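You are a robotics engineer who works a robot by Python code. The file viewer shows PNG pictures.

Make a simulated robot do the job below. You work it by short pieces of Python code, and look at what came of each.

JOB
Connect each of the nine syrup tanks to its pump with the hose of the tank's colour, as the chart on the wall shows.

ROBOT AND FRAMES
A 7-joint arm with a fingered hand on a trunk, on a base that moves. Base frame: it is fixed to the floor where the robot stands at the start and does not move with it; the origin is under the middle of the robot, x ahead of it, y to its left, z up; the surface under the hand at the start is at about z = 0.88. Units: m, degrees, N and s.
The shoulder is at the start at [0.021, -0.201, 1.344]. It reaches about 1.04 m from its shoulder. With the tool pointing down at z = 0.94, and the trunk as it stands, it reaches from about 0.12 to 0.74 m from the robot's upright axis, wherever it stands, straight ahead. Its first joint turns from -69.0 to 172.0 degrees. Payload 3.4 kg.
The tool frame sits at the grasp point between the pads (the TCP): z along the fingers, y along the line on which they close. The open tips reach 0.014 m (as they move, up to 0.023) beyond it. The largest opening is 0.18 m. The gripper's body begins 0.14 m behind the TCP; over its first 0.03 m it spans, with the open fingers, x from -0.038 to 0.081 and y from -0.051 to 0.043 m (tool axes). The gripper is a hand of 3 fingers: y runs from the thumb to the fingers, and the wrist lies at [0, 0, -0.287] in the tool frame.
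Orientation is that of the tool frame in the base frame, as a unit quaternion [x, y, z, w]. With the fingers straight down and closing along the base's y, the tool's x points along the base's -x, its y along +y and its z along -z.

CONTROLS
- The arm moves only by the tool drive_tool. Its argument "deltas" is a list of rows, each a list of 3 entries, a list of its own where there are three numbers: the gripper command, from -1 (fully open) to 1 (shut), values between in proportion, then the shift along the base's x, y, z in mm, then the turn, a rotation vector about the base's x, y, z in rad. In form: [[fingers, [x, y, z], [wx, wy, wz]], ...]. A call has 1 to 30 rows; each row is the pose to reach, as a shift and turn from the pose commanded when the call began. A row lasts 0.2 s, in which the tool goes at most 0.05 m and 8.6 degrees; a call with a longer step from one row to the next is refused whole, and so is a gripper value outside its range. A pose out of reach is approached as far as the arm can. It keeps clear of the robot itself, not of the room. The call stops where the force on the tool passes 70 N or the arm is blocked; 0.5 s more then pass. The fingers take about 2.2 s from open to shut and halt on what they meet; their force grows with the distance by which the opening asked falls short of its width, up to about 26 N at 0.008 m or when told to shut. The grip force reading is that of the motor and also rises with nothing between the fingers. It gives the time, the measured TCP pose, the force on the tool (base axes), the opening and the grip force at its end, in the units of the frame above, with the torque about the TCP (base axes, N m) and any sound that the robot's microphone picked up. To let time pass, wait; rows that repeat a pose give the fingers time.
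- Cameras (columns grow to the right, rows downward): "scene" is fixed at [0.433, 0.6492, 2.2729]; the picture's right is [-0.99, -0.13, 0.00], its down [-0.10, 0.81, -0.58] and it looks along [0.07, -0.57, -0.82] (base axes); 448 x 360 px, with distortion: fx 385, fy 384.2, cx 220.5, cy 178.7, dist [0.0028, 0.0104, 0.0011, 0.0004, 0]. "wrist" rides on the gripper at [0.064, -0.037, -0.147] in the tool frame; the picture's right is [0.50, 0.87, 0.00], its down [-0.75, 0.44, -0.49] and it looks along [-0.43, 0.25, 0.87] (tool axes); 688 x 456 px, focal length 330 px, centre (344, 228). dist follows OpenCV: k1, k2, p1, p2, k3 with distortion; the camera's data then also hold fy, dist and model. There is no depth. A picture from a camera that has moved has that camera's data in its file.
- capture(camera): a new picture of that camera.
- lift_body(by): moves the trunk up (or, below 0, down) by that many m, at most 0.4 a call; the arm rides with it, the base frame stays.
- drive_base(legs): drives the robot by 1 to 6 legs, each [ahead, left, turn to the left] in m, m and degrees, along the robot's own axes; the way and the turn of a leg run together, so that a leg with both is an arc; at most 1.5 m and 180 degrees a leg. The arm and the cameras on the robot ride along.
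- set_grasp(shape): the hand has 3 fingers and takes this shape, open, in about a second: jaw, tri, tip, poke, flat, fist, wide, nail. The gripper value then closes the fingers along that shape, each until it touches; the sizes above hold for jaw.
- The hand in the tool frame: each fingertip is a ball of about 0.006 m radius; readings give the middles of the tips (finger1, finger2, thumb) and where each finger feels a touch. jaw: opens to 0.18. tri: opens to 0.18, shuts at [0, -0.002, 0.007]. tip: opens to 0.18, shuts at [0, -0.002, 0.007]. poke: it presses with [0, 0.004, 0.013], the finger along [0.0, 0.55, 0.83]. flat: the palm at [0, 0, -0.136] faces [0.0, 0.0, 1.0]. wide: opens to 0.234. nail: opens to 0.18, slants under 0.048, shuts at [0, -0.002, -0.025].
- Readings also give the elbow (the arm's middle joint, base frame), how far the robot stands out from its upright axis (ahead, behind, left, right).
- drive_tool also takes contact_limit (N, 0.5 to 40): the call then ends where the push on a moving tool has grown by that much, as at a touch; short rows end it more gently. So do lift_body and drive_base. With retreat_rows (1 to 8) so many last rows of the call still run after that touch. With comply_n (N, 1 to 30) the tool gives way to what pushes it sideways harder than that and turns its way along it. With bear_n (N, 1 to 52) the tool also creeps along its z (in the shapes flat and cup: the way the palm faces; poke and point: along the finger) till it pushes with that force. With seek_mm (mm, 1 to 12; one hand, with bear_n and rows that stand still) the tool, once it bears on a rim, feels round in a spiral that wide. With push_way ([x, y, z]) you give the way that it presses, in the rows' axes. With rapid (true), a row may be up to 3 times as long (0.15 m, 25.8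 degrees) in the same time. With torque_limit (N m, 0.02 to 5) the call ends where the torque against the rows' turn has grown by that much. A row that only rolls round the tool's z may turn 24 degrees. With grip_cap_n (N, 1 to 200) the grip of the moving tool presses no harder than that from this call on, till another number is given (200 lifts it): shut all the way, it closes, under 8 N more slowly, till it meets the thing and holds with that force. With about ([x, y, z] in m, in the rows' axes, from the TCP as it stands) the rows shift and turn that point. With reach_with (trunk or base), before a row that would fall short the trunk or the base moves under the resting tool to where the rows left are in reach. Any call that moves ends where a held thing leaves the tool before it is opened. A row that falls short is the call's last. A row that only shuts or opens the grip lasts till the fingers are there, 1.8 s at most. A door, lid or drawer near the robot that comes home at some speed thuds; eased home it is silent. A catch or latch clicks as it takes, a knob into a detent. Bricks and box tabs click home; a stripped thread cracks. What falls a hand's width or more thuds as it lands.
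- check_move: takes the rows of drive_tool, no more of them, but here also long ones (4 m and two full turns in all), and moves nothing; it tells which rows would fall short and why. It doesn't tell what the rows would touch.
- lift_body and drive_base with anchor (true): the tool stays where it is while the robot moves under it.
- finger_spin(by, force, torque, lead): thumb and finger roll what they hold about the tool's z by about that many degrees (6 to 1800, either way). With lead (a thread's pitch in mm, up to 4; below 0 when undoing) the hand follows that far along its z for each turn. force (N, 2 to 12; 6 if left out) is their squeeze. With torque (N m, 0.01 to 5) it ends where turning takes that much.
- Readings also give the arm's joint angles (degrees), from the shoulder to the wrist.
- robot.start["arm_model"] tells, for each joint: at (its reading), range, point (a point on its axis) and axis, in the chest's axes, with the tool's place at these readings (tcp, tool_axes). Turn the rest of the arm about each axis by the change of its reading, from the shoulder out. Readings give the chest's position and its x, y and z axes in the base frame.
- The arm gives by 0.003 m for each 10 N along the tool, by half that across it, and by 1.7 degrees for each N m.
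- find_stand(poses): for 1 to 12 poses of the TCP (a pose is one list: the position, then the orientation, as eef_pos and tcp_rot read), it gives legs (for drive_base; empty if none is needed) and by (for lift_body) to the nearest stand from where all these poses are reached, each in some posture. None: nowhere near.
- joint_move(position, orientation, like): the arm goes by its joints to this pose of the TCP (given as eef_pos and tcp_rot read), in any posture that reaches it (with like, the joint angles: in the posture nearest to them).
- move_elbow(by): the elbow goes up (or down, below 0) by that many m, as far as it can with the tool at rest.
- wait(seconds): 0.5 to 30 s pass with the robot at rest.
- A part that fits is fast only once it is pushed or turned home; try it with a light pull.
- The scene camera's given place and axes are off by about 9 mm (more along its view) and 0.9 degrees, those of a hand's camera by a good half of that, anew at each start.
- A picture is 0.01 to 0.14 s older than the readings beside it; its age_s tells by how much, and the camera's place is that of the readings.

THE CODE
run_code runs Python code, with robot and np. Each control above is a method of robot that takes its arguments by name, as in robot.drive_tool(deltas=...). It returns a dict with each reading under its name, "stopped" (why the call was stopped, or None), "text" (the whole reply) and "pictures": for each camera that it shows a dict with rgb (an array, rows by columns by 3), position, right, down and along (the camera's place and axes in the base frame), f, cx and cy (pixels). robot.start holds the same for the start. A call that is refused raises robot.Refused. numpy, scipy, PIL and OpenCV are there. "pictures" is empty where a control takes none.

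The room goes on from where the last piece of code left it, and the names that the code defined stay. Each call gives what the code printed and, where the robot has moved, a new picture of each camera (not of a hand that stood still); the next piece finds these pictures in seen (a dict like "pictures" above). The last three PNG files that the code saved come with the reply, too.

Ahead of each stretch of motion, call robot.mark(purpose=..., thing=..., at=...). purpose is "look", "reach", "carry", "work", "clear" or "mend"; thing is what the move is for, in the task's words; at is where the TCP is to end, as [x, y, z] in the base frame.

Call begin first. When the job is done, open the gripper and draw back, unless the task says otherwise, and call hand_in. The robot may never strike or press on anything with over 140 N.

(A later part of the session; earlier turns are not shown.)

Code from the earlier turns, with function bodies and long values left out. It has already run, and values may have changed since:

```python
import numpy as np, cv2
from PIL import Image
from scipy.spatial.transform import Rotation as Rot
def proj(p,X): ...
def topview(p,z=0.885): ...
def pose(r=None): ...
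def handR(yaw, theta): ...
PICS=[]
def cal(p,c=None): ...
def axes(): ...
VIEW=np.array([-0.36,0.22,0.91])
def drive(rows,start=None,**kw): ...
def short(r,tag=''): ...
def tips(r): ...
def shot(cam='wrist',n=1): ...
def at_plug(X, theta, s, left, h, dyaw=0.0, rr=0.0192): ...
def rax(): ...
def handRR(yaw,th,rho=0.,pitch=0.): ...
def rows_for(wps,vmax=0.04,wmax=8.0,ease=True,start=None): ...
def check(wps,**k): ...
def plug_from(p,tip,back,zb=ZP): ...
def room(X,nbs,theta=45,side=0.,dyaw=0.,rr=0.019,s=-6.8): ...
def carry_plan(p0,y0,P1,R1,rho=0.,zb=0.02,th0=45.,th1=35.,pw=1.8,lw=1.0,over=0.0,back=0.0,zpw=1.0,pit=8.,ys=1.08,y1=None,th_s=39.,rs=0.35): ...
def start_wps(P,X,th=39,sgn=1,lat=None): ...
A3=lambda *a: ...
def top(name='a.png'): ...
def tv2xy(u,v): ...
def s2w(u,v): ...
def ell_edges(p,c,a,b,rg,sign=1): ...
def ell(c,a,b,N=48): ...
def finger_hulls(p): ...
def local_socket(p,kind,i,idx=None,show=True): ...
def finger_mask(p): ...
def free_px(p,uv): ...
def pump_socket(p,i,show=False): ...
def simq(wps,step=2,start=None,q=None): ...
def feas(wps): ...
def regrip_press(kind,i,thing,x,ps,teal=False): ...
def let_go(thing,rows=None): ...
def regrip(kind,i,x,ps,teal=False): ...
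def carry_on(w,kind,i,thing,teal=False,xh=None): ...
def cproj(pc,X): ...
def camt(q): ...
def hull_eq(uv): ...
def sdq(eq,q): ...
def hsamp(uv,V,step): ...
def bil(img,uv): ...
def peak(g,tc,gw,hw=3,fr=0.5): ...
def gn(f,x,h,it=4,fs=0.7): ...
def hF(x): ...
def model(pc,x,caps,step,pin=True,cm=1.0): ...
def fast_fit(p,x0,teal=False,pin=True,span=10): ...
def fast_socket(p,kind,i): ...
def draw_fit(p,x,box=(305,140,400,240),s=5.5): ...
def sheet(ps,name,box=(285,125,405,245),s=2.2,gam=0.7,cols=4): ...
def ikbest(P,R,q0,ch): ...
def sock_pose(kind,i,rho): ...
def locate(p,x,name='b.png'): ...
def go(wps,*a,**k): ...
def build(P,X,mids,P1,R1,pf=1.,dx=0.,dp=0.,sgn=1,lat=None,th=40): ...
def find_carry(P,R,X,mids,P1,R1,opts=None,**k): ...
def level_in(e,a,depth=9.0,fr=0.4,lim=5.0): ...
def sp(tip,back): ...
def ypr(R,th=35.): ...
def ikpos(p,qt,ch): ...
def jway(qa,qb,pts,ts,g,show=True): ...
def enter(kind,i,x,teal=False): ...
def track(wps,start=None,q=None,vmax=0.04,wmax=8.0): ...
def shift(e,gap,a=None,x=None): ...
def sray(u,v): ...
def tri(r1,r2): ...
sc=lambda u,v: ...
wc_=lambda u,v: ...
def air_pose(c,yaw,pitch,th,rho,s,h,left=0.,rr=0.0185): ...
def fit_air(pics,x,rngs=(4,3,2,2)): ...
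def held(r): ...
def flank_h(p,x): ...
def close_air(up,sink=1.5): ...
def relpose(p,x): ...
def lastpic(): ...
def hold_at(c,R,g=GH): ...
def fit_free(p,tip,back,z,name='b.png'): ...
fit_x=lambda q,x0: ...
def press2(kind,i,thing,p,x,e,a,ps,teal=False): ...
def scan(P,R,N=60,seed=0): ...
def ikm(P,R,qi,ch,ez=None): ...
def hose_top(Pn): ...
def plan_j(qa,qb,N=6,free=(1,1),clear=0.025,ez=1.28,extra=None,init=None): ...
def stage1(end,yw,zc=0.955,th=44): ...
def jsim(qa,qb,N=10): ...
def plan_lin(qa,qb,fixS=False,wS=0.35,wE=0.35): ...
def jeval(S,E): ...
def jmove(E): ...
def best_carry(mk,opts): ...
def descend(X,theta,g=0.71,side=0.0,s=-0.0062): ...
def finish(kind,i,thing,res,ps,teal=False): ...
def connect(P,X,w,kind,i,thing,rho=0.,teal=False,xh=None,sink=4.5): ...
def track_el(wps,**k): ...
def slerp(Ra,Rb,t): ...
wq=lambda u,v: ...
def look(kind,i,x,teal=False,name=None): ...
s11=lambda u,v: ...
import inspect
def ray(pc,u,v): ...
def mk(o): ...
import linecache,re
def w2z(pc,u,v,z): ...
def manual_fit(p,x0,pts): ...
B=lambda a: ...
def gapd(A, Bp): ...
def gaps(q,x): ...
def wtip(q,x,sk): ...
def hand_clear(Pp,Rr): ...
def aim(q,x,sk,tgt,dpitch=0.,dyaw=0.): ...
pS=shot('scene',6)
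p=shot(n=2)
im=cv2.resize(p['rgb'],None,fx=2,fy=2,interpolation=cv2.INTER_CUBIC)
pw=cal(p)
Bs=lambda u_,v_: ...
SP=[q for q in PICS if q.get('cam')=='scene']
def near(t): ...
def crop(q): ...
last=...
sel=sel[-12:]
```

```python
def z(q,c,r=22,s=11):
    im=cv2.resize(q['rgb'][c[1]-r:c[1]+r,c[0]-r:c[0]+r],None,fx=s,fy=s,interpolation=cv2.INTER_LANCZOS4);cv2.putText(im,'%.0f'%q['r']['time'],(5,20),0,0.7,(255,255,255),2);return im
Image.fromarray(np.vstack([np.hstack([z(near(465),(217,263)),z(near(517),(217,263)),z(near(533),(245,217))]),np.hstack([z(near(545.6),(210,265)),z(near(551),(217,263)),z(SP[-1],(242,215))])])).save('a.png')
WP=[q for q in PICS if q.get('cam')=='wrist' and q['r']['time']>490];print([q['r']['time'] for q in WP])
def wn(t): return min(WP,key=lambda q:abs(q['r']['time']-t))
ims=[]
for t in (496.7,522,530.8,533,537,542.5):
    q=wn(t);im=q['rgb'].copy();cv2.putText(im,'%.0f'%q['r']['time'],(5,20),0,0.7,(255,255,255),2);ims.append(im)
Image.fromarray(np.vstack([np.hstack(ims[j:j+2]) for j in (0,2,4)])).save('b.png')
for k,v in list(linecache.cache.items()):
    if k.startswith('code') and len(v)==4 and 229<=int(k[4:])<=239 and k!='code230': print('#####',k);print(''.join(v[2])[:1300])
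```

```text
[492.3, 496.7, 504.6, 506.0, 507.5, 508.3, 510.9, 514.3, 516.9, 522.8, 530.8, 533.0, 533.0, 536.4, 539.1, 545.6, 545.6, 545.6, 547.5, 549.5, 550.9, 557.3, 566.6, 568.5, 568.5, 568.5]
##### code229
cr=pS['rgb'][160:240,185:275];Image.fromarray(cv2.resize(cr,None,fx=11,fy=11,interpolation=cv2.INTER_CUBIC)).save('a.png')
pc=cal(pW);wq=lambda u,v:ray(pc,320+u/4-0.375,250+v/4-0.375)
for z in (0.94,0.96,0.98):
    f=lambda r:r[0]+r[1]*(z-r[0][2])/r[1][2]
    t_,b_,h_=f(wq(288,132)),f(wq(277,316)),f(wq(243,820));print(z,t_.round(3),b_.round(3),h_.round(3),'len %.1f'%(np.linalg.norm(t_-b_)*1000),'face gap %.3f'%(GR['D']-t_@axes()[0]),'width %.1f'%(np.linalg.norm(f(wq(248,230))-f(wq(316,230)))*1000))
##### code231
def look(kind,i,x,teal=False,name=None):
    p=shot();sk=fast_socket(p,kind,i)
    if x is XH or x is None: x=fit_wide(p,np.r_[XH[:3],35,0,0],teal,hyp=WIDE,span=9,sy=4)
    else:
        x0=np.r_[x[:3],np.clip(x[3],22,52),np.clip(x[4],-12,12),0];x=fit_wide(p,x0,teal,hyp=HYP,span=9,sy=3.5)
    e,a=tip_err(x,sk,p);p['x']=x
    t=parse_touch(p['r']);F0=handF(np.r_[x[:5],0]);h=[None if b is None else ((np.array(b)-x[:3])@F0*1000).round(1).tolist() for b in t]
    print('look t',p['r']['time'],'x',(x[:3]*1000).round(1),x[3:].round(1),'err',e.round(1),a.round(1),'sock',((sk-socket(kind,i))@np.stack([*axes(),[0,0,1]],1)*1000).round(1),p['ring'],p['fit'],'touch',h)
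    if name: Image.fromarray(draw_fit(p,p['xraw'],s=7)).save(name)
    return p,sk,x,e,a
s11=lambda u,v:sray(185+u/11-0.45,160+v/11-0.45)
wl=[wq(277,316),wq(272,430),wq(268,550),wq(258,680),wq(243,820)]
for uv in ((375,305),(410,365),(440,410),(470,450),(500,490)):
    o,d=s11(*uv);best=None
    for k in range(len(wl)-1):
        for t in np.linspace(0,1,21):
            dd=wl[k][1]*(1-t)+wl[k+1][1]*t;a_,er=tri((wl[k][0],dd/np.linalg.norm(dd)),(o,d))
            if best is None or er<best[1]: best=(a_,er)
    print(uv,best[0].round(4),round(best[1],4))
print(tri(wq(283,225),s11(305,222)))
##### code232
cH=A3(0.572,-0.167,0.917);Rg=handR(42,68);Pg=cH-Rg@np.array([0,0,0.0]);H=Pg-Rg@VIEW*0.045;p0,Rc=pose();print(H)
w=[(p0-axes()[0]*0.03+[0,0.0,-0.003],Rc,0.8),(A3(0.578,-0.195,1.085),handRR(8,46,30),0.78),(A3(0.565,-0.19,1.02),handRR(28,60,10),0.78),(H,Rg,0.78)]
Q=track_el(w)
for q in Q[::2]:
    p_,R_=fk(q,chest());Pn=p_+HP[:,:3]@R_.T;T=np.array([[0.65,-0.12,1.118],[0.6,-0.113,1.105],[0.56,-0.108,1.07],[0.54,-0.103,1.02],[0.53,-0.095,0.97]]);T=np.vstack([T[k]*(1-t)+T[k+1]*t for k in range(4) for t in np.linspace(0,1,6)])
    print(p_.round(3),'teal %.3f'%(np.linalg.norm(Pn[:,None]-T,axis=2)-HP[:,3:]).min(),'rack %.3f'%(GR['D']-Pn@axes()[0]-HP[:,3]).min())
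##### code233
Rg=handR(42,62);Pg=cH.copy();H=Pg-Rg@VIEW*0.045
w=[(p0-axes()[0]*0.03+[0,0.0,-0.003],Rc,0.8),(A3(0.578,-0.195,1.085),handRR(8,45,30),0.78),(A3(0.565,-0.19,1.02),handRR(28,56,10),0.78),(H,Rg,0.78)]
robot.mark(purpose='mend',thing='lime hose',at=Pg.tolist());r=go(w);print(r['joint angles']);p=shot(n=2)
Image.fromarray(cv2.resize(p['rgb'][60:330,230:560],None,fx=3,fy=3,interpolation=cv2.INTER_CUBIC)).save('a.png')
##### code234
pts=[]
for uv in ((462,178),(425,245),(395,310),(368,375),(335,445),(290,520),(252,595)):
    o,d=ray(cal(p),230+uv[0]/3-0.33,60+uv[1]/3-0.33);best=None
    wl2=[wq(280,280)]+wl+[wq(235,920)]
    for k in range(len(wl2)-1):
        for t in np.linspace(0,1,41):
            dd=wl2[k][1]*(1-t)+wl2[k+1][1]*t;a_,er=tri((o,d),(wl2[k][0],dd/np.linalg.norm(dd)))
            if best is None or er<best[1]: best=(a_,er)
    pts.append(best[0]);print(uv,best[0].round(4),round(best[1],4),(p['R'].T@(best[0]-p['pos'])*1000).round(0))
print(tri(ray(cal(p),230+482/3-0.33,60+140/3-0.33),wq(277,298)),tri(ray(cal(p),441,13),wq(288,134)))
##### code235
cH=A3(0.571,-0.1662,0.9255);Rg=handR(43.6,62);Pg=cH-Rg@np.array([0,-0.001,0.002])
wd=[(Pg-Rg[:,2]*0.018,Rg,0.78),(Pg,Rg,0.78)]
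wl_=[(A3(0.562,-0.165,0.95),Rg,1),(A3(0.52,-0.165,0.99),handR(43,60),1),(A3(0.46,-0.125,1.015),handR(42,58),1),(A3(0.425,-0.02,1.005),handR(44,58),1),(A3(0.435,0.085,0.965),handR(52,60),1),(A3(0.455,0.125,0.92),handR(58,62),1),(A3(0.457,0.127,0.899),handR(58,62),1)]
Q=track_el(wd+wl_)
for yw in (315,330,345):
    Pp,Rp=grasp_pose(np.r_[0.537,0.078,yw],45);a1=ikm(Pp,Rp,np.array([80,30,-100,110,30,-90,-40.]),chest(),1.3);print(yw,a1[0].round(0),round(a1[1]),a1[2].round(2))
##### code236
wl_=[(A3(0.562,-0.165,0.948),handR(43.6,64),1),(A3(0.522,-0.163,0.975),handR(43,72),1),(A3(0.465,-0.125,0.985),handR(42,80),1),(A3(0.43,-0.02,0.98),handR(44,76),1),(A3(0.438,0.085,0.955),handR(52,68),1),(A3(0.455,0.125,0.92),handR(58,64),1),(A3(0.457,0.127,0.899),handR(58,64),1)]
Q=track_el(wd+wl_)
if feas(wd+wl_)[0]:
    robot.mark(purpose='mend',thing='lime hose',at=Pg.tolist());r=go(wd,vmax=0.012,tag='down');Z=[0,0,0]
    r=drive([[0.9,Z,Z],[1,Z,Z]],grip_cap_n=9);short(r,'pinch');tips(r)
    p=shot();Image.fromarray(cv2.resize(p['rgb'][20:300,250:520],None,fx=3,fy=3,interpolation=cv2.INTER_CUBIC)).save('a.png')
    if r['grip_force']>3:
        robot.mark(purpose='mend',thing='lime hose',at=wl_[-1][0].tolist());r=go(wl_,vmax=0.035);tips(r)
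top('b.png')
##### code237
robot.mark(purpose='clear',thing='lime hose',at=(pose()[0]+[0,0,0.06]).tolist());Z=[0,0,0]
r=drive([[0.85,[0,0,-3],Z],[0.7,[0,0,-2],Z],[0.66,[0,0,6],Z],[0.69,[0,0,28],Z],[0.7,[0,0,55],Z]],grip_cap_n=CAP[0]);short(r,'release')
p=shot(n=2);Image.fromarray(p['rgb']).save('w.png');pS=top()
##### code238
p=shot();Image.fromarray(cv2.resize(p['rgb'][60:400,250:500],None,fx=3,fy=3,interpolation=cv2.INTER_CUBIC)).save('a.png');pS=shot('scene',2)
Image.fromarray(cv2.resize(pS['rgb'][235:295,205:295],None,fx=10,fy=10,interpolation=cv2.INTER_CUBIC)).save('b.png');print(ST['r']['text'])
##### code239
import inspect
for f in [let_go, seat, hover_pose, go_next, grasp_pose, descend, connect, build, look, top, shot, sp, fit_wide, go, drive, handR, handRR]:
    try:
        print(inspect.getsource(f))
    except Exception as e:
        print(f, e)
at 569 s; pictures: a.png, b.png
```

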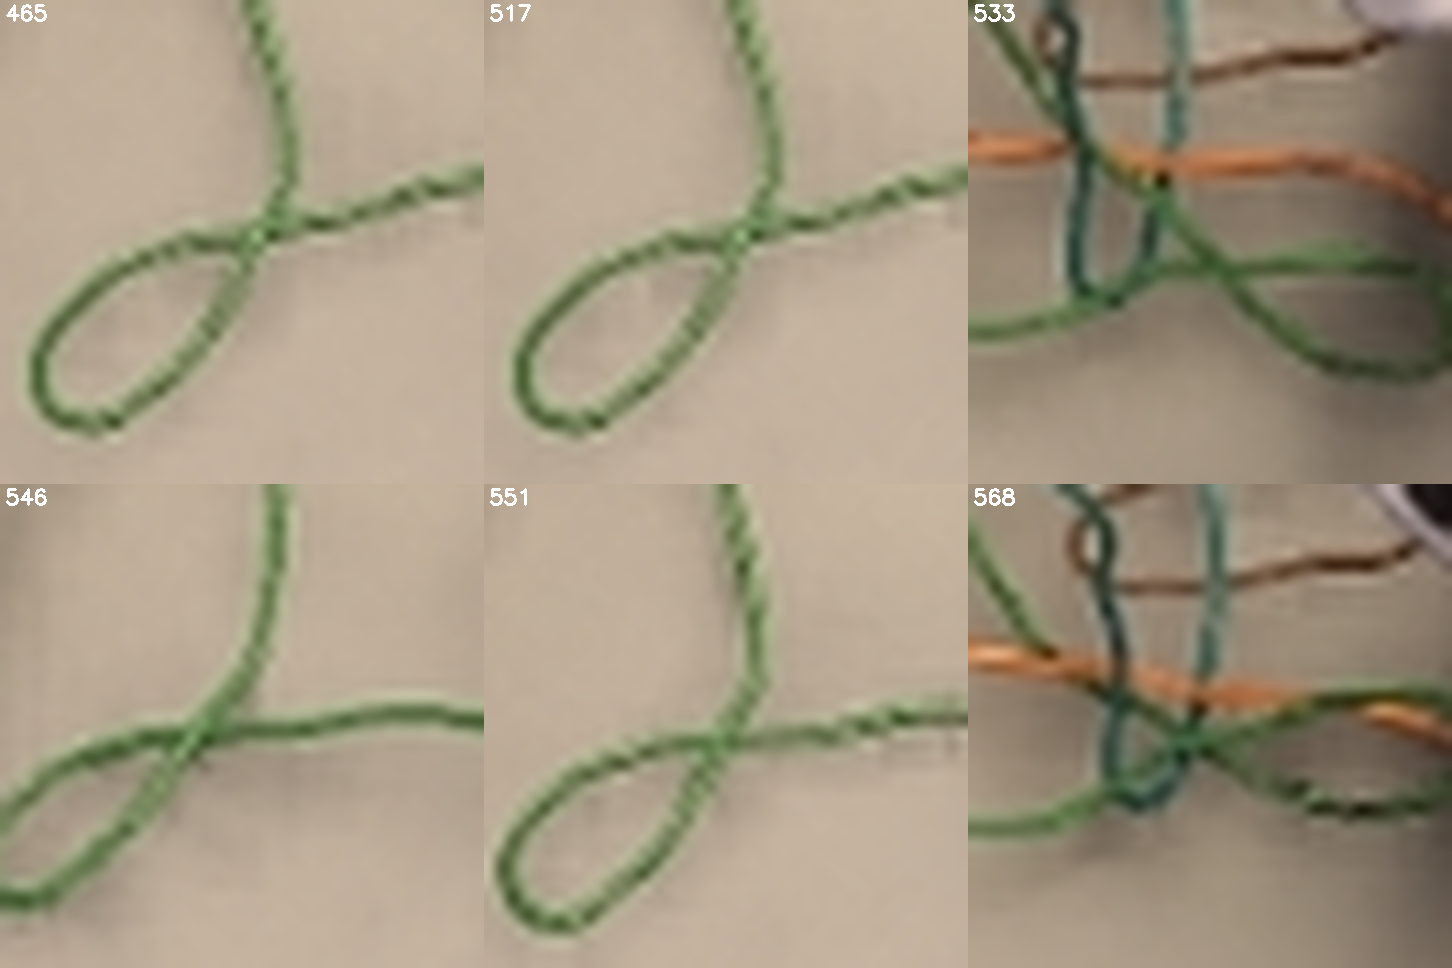

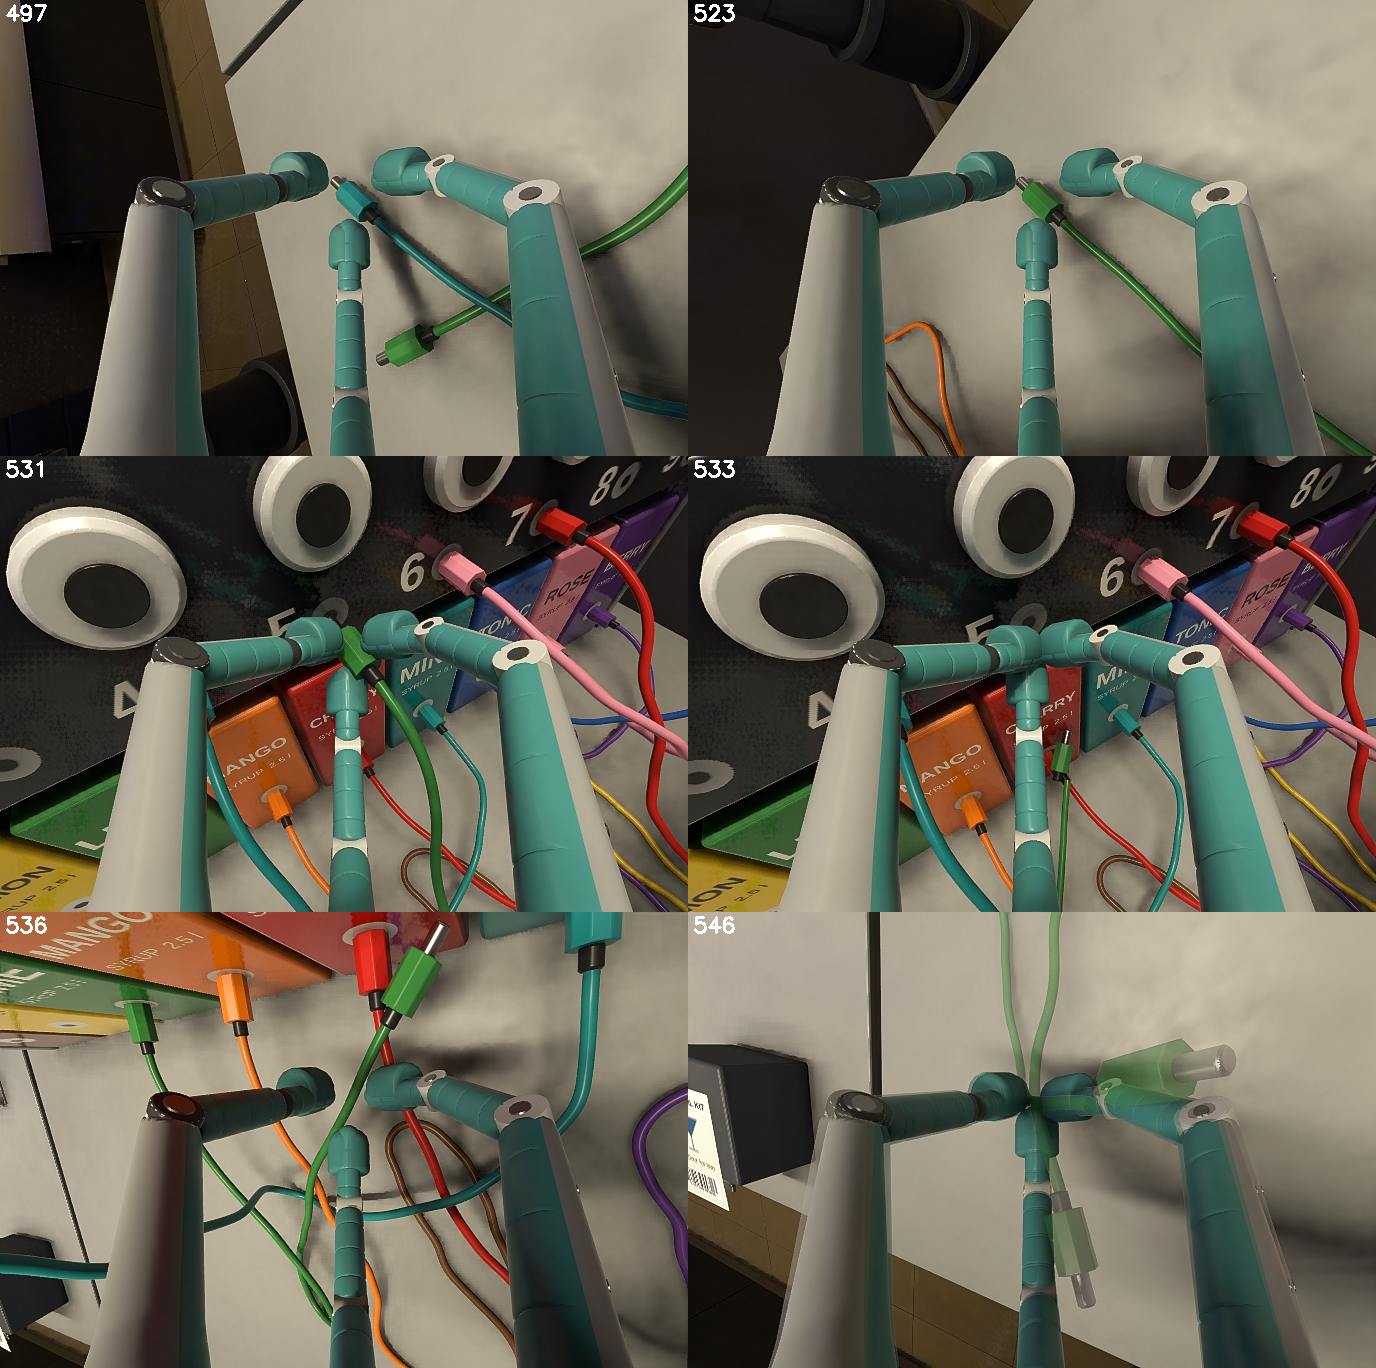

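```python
keys=sorted([k for k,v in linecache.cache.items() if k.startswith('code') and len(v)==4],key=lambda k:int(k[4:]))
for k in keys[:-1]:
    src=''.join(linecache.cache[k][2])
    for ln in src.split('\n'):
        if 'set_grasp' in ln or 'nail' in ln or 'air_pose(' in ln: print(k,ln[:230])
q=wn(539.1);print(q['r']['text']);Image.fromarray(cv2.resize(q['rgb'][20:320,230:520],None,fx=3,fy=3,interpolation=cv2.INTER_CUBIC)).save('a.png')
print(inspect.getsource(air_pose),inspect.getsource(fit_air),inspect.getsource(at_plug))
```

```text
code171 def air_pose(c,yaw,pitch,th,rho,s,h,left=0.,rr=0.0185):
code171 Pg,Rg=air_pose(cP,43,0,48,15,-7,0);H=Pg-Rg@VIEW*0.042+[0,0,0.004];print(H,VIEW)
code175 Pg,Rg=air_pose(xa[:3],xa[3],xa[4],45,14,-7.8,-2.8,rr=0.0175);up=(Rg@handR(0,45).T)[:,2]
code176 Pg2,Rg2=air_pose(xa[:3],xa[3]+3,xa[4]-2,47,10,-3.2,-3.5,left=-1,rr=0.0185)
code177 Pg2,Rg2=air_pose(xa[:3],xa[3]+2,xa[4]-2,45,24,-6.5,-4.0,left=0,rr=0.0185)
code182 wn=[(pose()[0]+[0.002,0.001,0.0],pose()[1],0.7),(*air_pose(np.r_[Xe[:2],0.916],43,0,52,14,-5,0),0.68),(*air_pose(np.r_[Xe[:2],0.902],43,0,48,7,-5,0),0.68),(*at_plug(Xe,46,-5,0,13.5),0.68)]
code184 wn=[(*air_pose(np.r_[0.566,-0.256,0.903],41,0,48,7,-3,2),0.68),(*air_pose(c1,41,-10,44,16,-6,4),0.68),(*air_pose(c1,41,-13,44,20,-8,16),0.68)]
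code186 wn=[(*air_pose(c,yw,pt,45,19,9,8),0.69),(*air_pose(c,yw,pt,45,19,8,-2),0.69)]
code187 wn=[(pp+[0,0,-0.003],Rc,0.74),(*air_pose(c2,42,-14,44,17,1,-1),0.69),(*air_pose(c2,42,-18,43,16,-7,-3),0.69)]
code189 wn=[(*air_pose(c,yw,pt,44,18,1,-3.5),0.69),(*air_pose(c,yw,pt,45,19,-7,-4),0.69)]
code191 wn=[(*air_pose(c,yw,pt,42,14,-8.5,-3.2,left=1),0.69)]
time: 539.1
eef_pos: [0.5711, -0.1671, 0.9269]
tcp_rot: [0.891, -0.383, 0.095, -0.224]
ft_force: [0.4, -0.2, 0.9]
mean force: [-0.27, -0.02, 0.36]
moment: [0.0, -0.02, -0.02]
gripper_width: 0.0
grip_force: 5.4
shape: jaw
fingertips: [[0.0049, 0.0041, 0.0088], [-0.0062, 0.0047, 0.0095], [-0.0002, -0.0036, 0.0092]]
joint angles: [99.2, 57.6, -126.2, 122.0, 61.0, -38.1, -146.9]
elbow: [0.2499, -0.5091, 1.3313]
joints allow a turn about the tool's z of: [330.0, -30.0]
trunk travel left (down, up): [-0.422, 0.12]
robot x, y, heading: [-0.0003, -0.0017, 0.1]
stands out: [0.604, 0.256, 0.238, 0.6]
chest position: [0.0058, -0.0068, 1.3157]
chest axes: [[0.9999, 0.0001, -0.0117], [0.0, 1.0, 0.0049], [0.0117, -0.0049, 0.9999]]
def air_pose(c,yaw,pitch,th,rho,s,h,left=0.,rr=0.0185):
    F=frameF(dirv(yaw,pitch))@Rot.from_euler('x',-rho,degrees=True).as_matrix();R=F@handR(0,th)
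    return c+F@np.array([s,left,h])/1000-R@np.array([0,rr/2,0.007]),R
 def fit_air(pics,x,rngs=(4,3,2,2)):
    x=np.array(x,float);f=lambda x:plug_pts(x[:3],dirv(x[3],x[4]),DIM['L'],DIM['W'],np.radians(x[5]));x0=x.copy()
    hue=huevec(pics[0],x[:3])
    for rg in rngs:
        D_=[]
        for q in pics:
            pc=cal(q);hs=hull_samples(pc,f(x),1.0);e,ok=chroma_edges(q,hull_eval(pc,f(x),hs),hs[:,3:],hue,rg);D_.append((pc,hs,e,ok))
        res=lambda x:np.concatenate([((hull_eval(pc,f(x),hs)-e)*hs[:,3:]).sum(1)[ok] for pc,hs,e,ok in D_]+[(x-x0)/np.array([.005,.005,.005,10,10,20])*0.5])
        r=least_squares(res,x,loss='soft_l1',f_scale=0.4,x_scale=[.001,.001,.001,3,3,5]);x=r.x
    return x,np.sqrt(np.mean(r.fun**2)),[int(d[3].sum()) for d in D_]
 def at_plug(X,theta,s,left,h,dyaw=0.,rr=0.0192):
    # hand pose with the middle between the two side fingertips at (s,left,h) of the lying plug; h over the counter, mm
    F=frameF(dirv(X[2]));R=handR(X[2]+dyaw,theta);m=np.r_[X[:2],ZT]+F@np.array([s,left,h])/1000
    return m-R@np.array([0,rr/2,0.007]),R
at 569 s; pictures: a.png
```

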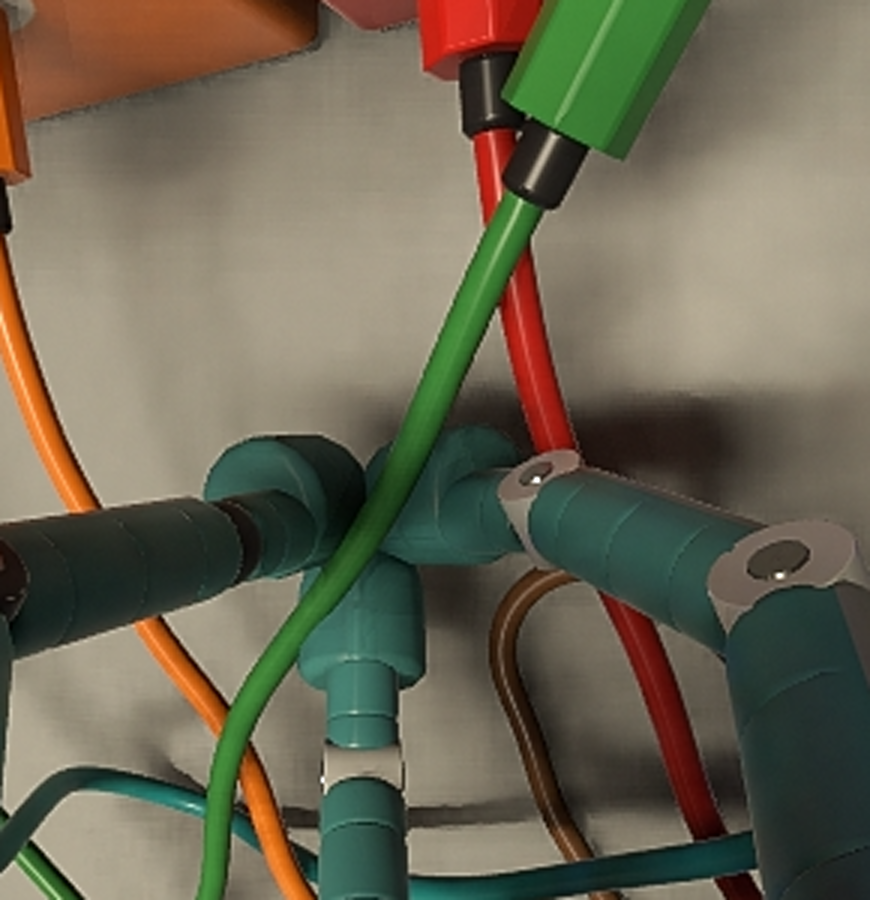

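```python
cH=A3(0.585,-0.172,0.915);Rg=handR(42,62);H=cH-Rg@VIEW*0.048;p0,Rc=pose()
w=[(p0-axes()[0]*0.03+[0,0.0,-0.003],Rc,0.8),(A3(0.578,-0.195,1.085),handRR(8,45,30),0.78),(A3(0.568,-0.19,1.02),handRR(28,56,10),0.78),(H,Rg,0.78)]
Q=track_el(w)
if feas(w)[0]:
    robot.mark(purpose='mend',thing='lime hose',at=cH.tolist());r=go(w);print(r['joint angles']);p=shot(n=2)
    Image.fromarray(p['rgb']).resize((1376,912),Image.LANCZOS).save('c.png');pS=shot('scene',4)
    Image.fromarray(pS['rgb'][160:240,185:275]).resize((1260,1120),Image.BICUBIC).save('b.png')
```

```text
err 0.000 dq [ 2.  7.  1.  7. 14. 10. 15.] margin 0 q2 16..56 elbow z min 1.41 end [ 0.26 -0.49  1.42] wrist-rack 0.161 [ 118.   51. -147.  120.   69.  -26. -146.] every row is in reach
go t 571.3 pos [0.5891, -0.1912, 0.9602] F [-0.3, -0.2, -0.9] w 0.0189 grip 0.1 [] 
[107.6, 58.6, -128.2, 121.4, 71.4, -39.5, -152.6]
at 571 s; pictures: scene, wrist, c.png, b.png
```

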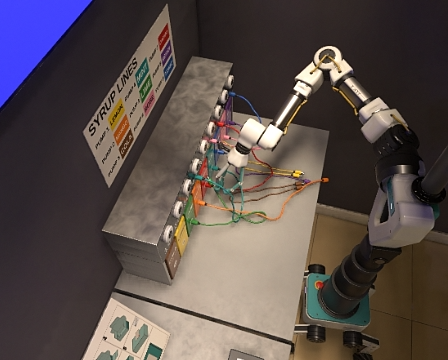

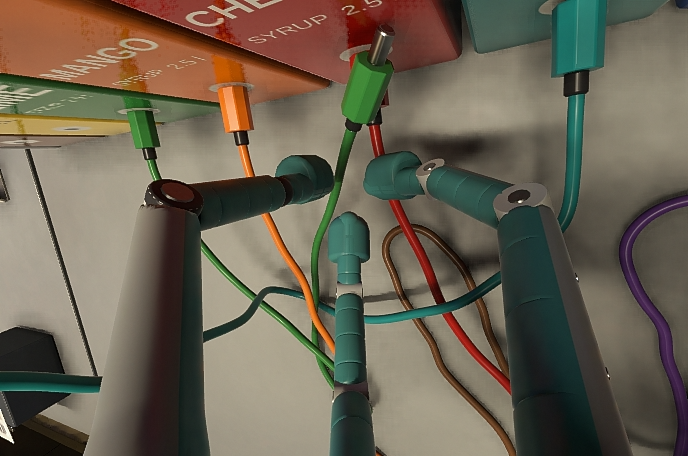

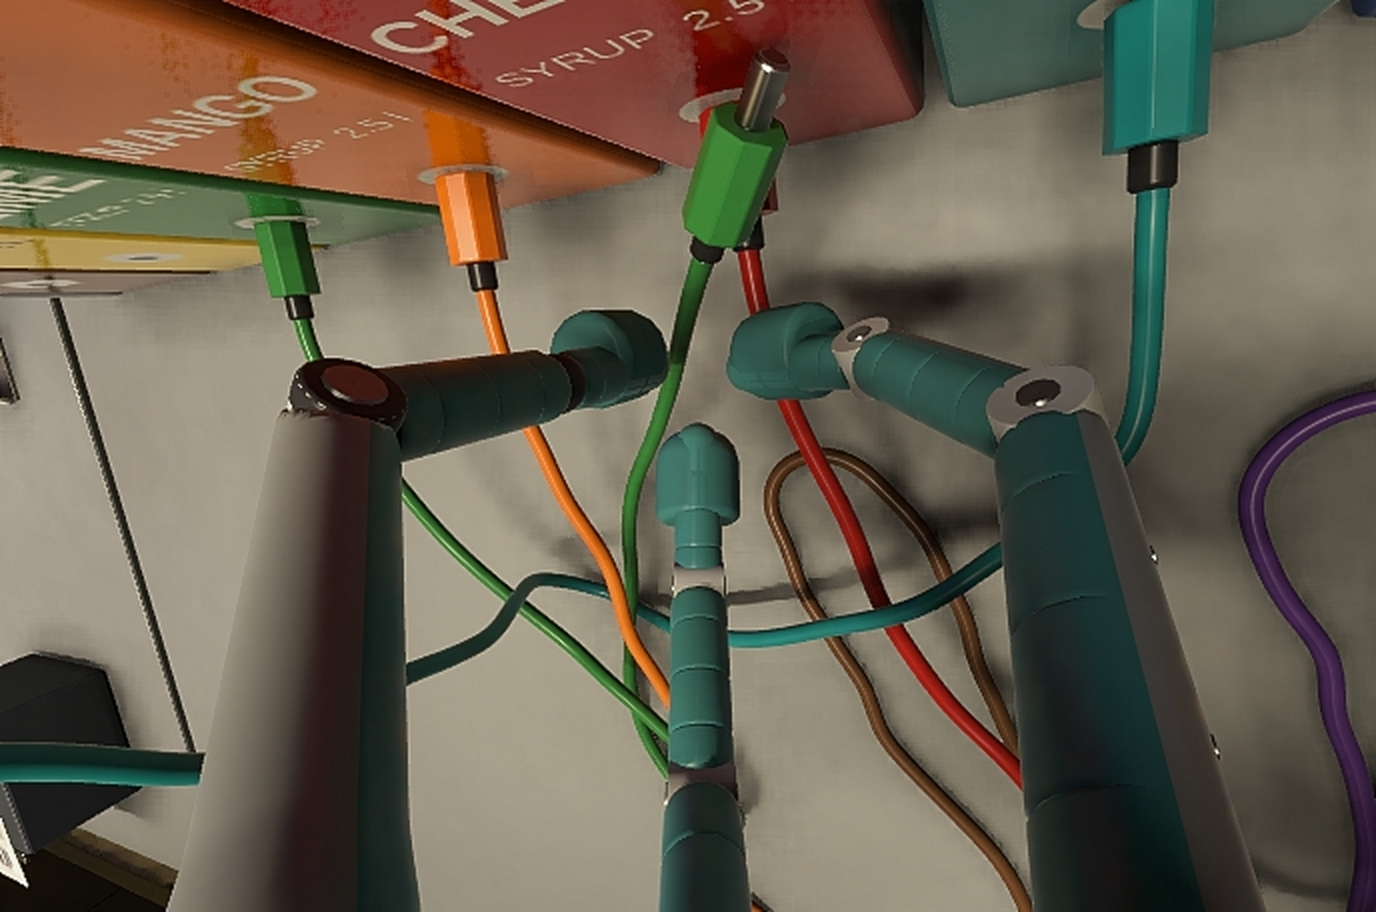

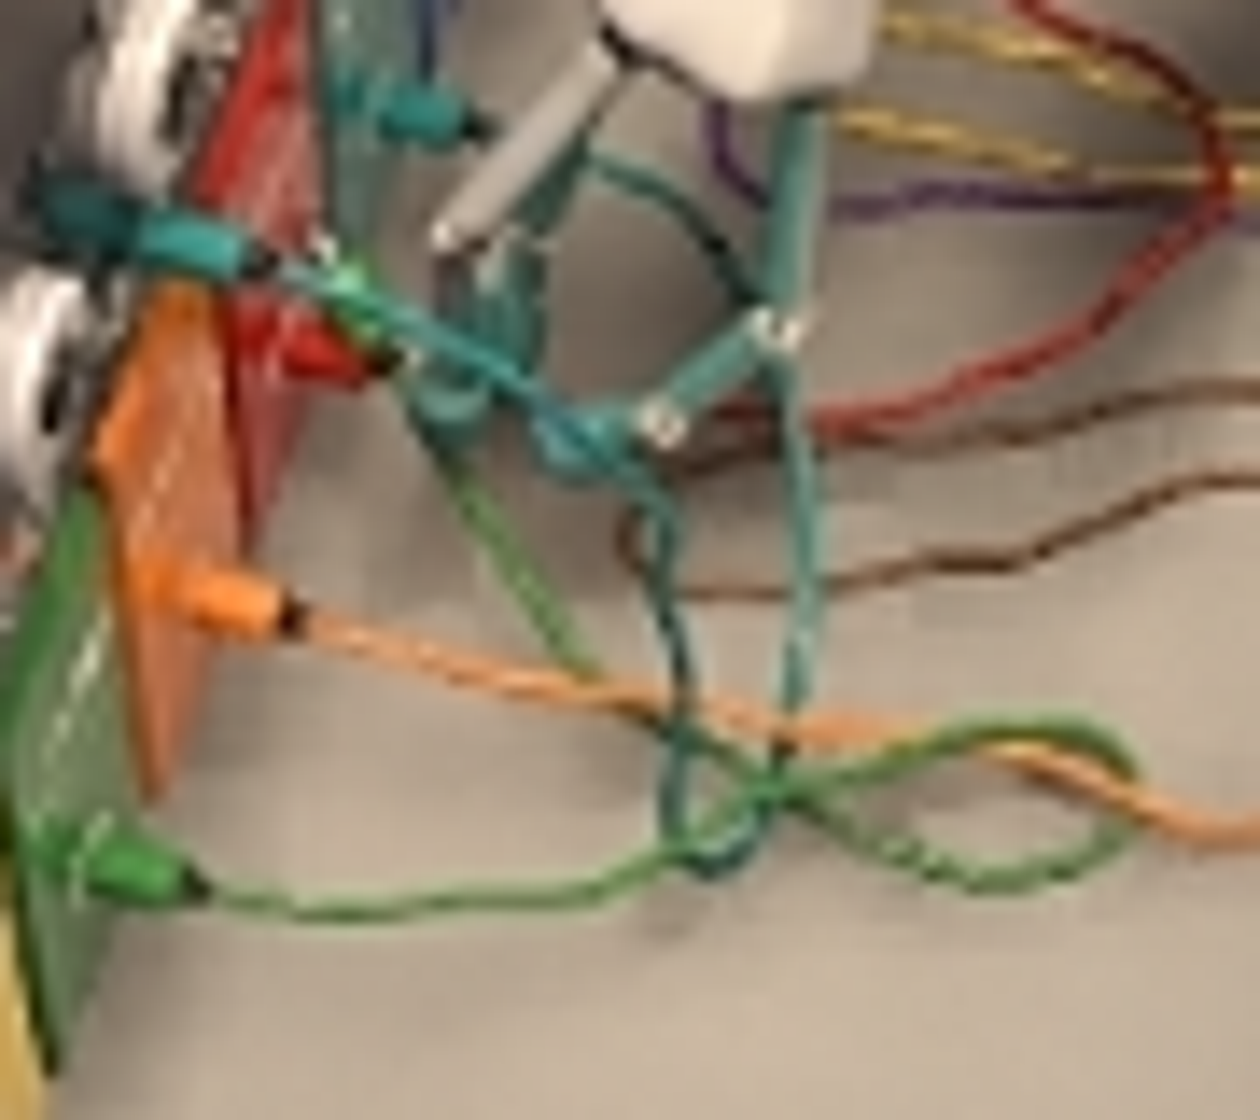

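```python
pw=cal(p);W2=lambda u_,v_:ray(pw,u_/2-.25,v_/2-.25);S14=lambda u_,v_:sray(*Bs(u_,v_))
def tri_line(wl,r2):
    best=None
    for k in range(len(wl)-1):
        for t in np.linspace(0,1,21):
            dd=wl[k][1]*(1-t)+wl[k+1][1]*t;a_,er=tri((wl[k][0],dd/np.linalg.norm(dd)),r2)
            if best is None or er<best[1]: best=(a_,er)
    return best
wl=[W2(*a) for a in ((772,60),(735,180),(703,260),(685,320),(668,400),(640,470),(630,530),(628,600),(630,680))]
GP=[]
for uv in ((322,250),(350,300),(400,385),(450,480),(500,550),(550,625),(590,680)):
    a_,er=tri_line(wl,S14(*uv));GP.append(a_);print(uv,a_.round(4),round(er,4),(p['R'].T@(a_-p['pos'])*1000).round(0))
wl=[W2(*a) for a in ((750,250),(757,310),(790,410),(825,480),(860,550),(885,610),(920,670))]
print('red');
for uv in ((385,372),(720,415),(850,425)): a_,er=tri_line(wl,S14(*uv));print(a_.round(4),round(er,4))
wl=[W2(*a) for a in ((483,290),(495,340),(535,440),(570,510),(610,580),(630,640),(665,700))]
print('orange')
for uv in ((300,620),(450,670),(600,700),(800,735)): a_,er=tri_line(wl,S14(*uv));print(a_.round(4),round(er,4))
# counter edge
for uv in ((110,618),(400,660),(700,712)): print(s2w(*uv))
```

```text
(322, 250) [ 0.657  -0.2305  0.9615] 0.0011 [ 74. -25.  10.]
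(350, 300) [ 0.6484 -0.2204  0.9524] 0.0001 [ 61. -21.  19.]
(400, 385) [ 0.6308 -0.201   0.9394] 0.0004 [ 35. -14.  30.]
(450, 480) [ 0.6123 -0.18    0.9233] 0.0001 [ 7. -7. 45.]
(500, 550) [ 0.5951 -0.1651  0.9115] 0.0001 [-15.   1.  54.]
(550, 625) [ 0.5777 -0.148   0.9004] 0.0001 [-40.   8.  63.]
(590, 680) [ 0.5635 -0.1343  0.8948] 0.0004 [-59.  11.  67.]
red
[ 0.6245 -0.2078  0.9335] 0.0118
[ 0.5359 -0.216   0.9185] 0.0005
[ 0.4978 -0.2223  0.9099] 0.0004
orange
[ 0.6366 -0.1179  0.9374] 0.0091
[ 0.6009 -0.113   0.929 ] 0.0003
[ 0.5571 -0.1143  0.9193] 0.0005
[ 0.4997 -0.1167  0.9069] 0.0004
[0.2658 0.2867]
[0.2382 0.0603]
[ 0.2029 -0.174 ]
at 571 s; pictures: none, as the robot has not moved
```

```python
cH=A3(0.597,-0.1665,0.9128);Rg=handR(46,62);Pg=cH-Rg@np.array([0,-0.002,-0.006]);print(Pg)
wd=[(Pg-Rg[:,2]*0.032+[0,0,0.0],Rg,0.76),(Pg-Rg[:,2]*0.015,Rg,0.76),(Pg,Rg,0.76)]
wl_=[(A3(0.588,-0.166,0.932),handR(46,64),1),(A3(0.535,-0.178,0.978),handR(34,68),1),(A3(0.455,-0.22,0.998),handR(5,72),1),(A3(0.375,-0.29,0.995),handR(-25,74),1),(A3(0.295,-0.335,0.985),handR(-46,75),1)]
Q=track_el(wd+wl_)
if feas(wd+wl_)[0]:
    robot.mark(purpose='mend',thing='lime hose',at=Pg.tolist());r=go(wd,vmax=0.014,tag='down');Z=[0,0,0]
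    r=drive([[0.9,Z,Z],[1,Z,Z]],grip_cap_n=9);short(r,'pinch');tips(r)
    p=shot();Image.fromarray(cv2.resize(p['rgb'][20:320,230:520],None,fx=3,fy=3,interpolation=cv2.INTER_CUBIC)).save('c.png')
    if r['grip_force']>3 and r['gripper_width']<0.006:
        robot.mark(purpose='mend',thing='lime hose',at=wl_[-1][0].tolist());r=go(wl_,vmax=0.03);tips(r)
pS=top('a.png');Image.fromarray(pS['rgb'][120:270,170:340]).resize((1190,1050),Image.LANCZOS).save('b.png')
```

```text
[ 0.5977 -0.1657  0.9066]
err 0.397 dq [86. 18. 98.  6. 12. 50. 15.] margin 0 q2 46..70 elbow z min 1.07 end [ 0.09 -0.56  1.18] wrist-rack 0.150 [  17.   70.  -17.  144.   86. -115.  -72.] would fall short: row 9, 10, 11, 12, 13, 14, 15, 16 (row 9: joint 4 at its end (1 is at the shoulder); short by 0.017 m
at 571 s; pictures: scene, wrist, a.png, b.png
```

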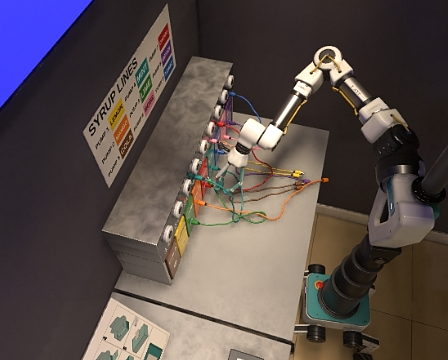

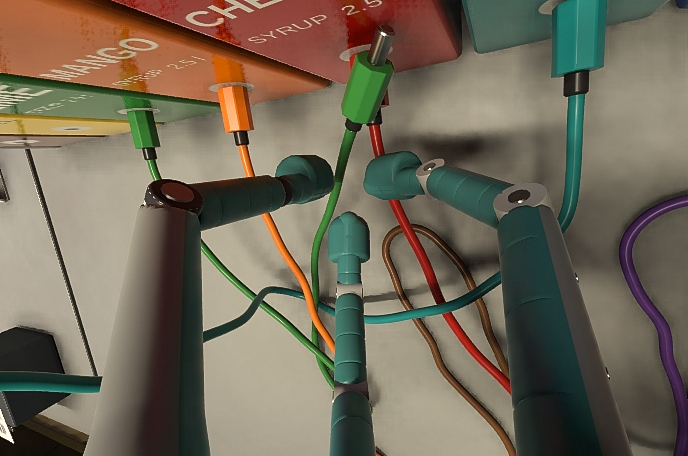

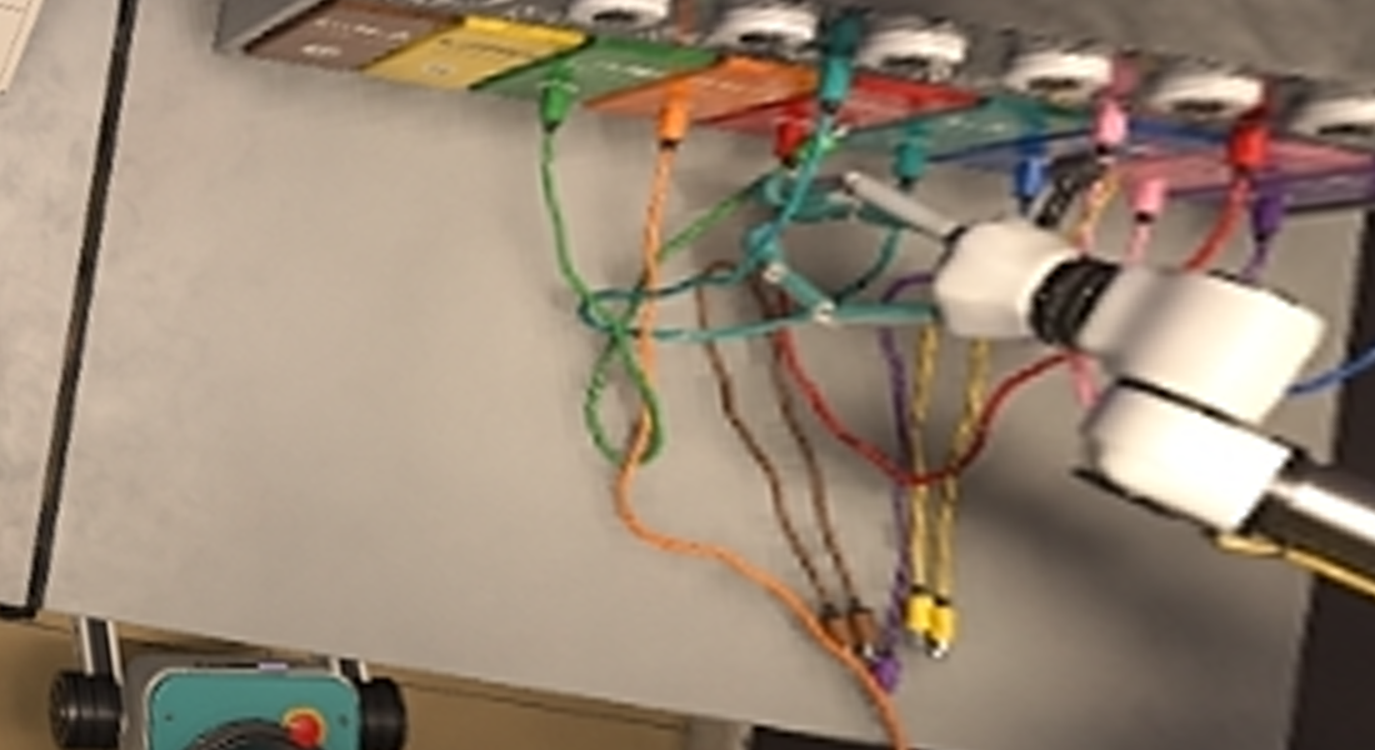

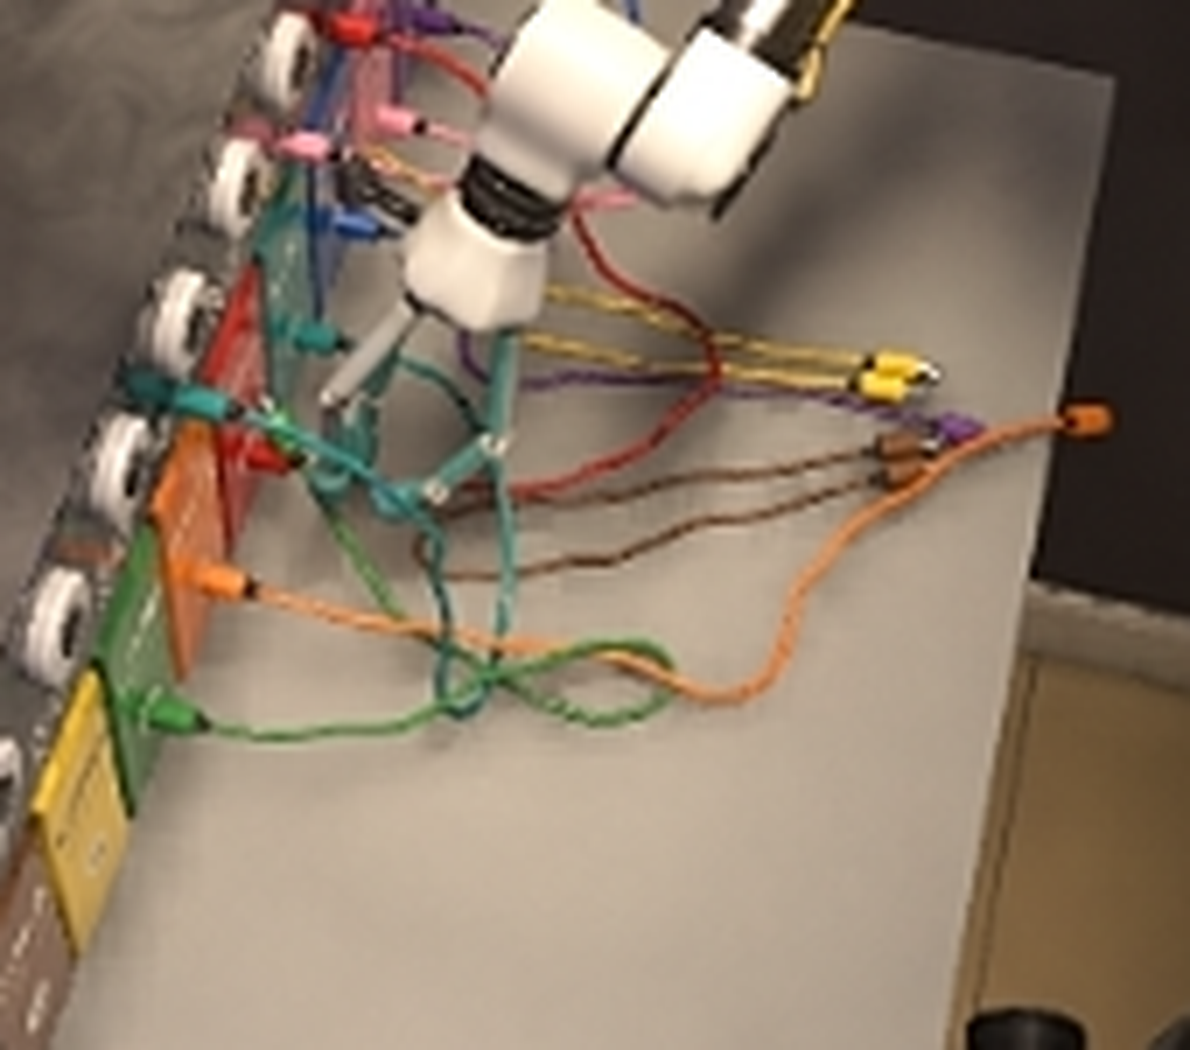

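```python
def Rt(yaw,wx,wy):
    z=-np.array([wx,wy,np.sqrt(0.287**2-wx*wx-wy*wy)])/0.287;ax=np.cross([0,0,-1.],z);s_=np.linalg.norm(ax)
    return (Rot.from_rotvec(ax/s_*np.arcsin(s_)) if s_>1e-9 else Rot.identity()).as_matrix()@handR(yaw,90)
print((Rg@[0,0,-0.287]).round(3))
wl_=[(A3(0.588,-0.166,0.932),handR(46,64),1),(A3(0.535,-0.178,0.978),Rt(36,-0.055,-0.09),1),(A3(0.46,-0.22,0.995),Rt(10,0.0,-0.085),1),(A3(0.385,-0.285,0.99),Rt(-20,0.05,-0.07),1),(A3(0.315,-0.325,0.98),Rt(-42,0.10,-0.05),1)]
Q=track_el(wd+wl_)
w2=[(A3(0.27,-0.2,0.99),Rt(-62,0.14,0.0),1),(A3(0.235,-0.03,0.98),Rt(-88,0.12,0.05),1),(A3(0.21,0.12,0.95),Rt(-108,0.05,0.06),1),(A3(0.19,0.16,0.90),Rt(-112,0.03,0.06),1)]
Q=track_el(wd+wl_+w2)
```

```text
[-0.094 -0.097  0.253]
err 0.000 dq [5. 4. 1. 4. 8. 5. 6.] margin 12 q2 53..77 elbow z min 1.33 end [ 0.12 -0.57  1.35] wrist-rack 0.149 [ 126.   77. -135.  130.  111.  -84.  -92.] every row is in reach
err 0.000 dq [ 7.  9.  2.  4.  8.  6. 13.] margin 0 q2 -23..77 elbow z min 1.33 end [ 0.35 -0.03  1.42] wrist-rack 0.149 [ 113.  -23. -117.  120.  108.  -55.   60.] every row is in reach
at 571 s; pictures: scene, wrist
```

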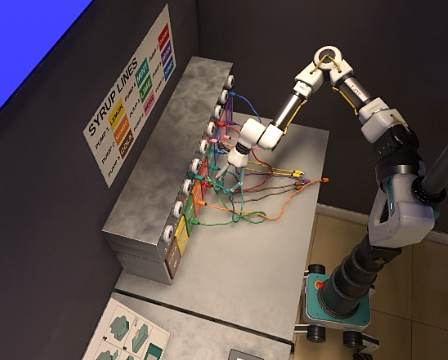

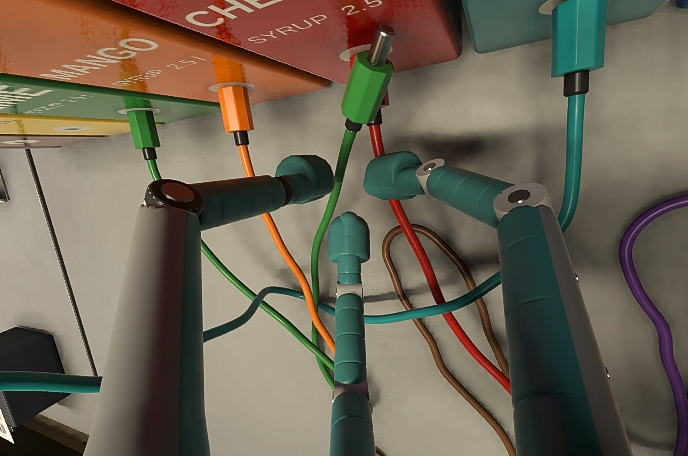

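```python
robot.mark(purpose='mend',thing='lime hose',at=Pg.tolist());r=go(wd,vmax=0.014,tag='down');Z=[0,0,0]
r=drive([[0.9,Z,Z],[1,Z,Z]],grip_cap_n=9);short(r,'pinch');tips(r)
p=shot();Image.fromarray(cv2.resize(p['rgb'][20:320,230:520],None,fx=3,fy=3,interpolation=cv2.INTER_CUBIC)).save('c.png')
if r['grip_force']>3 and r['gripper_width']<0.006:
    robot.mark(purpose='mend',thing='lime hose',at=wl_[-1][0].tolist());r=go(wl_,vmax=0.03);tips(r)
pS=top('a.png');Image.fromarray(pS['rgb'][120:270,170:340]).resize((1190,1050),Image.LANCZOS).save('b.png')
```

```text
down t 573.1 pos [0.5979, -0.1668, 0.9095] F [-1.8, -1.8, 8.2] w 0.0193 grip 0.0 [] 
pinch t 574.5 pos [0.5984, -0.1666, 0.9089] F [-1.5, -1.9, 4.7] w 0.0001 grip 0.0 ['mean force: [-2.19, -2.73, 6.04]'] 
   tips [[4.0, 2.9, 7.5], [-6.8, 6.6, 9.2], [-0.6, -7.2, 9.2]] D 11.9
at 576 s; pictures: scene, wrist, c.png, a.png, b.png
```

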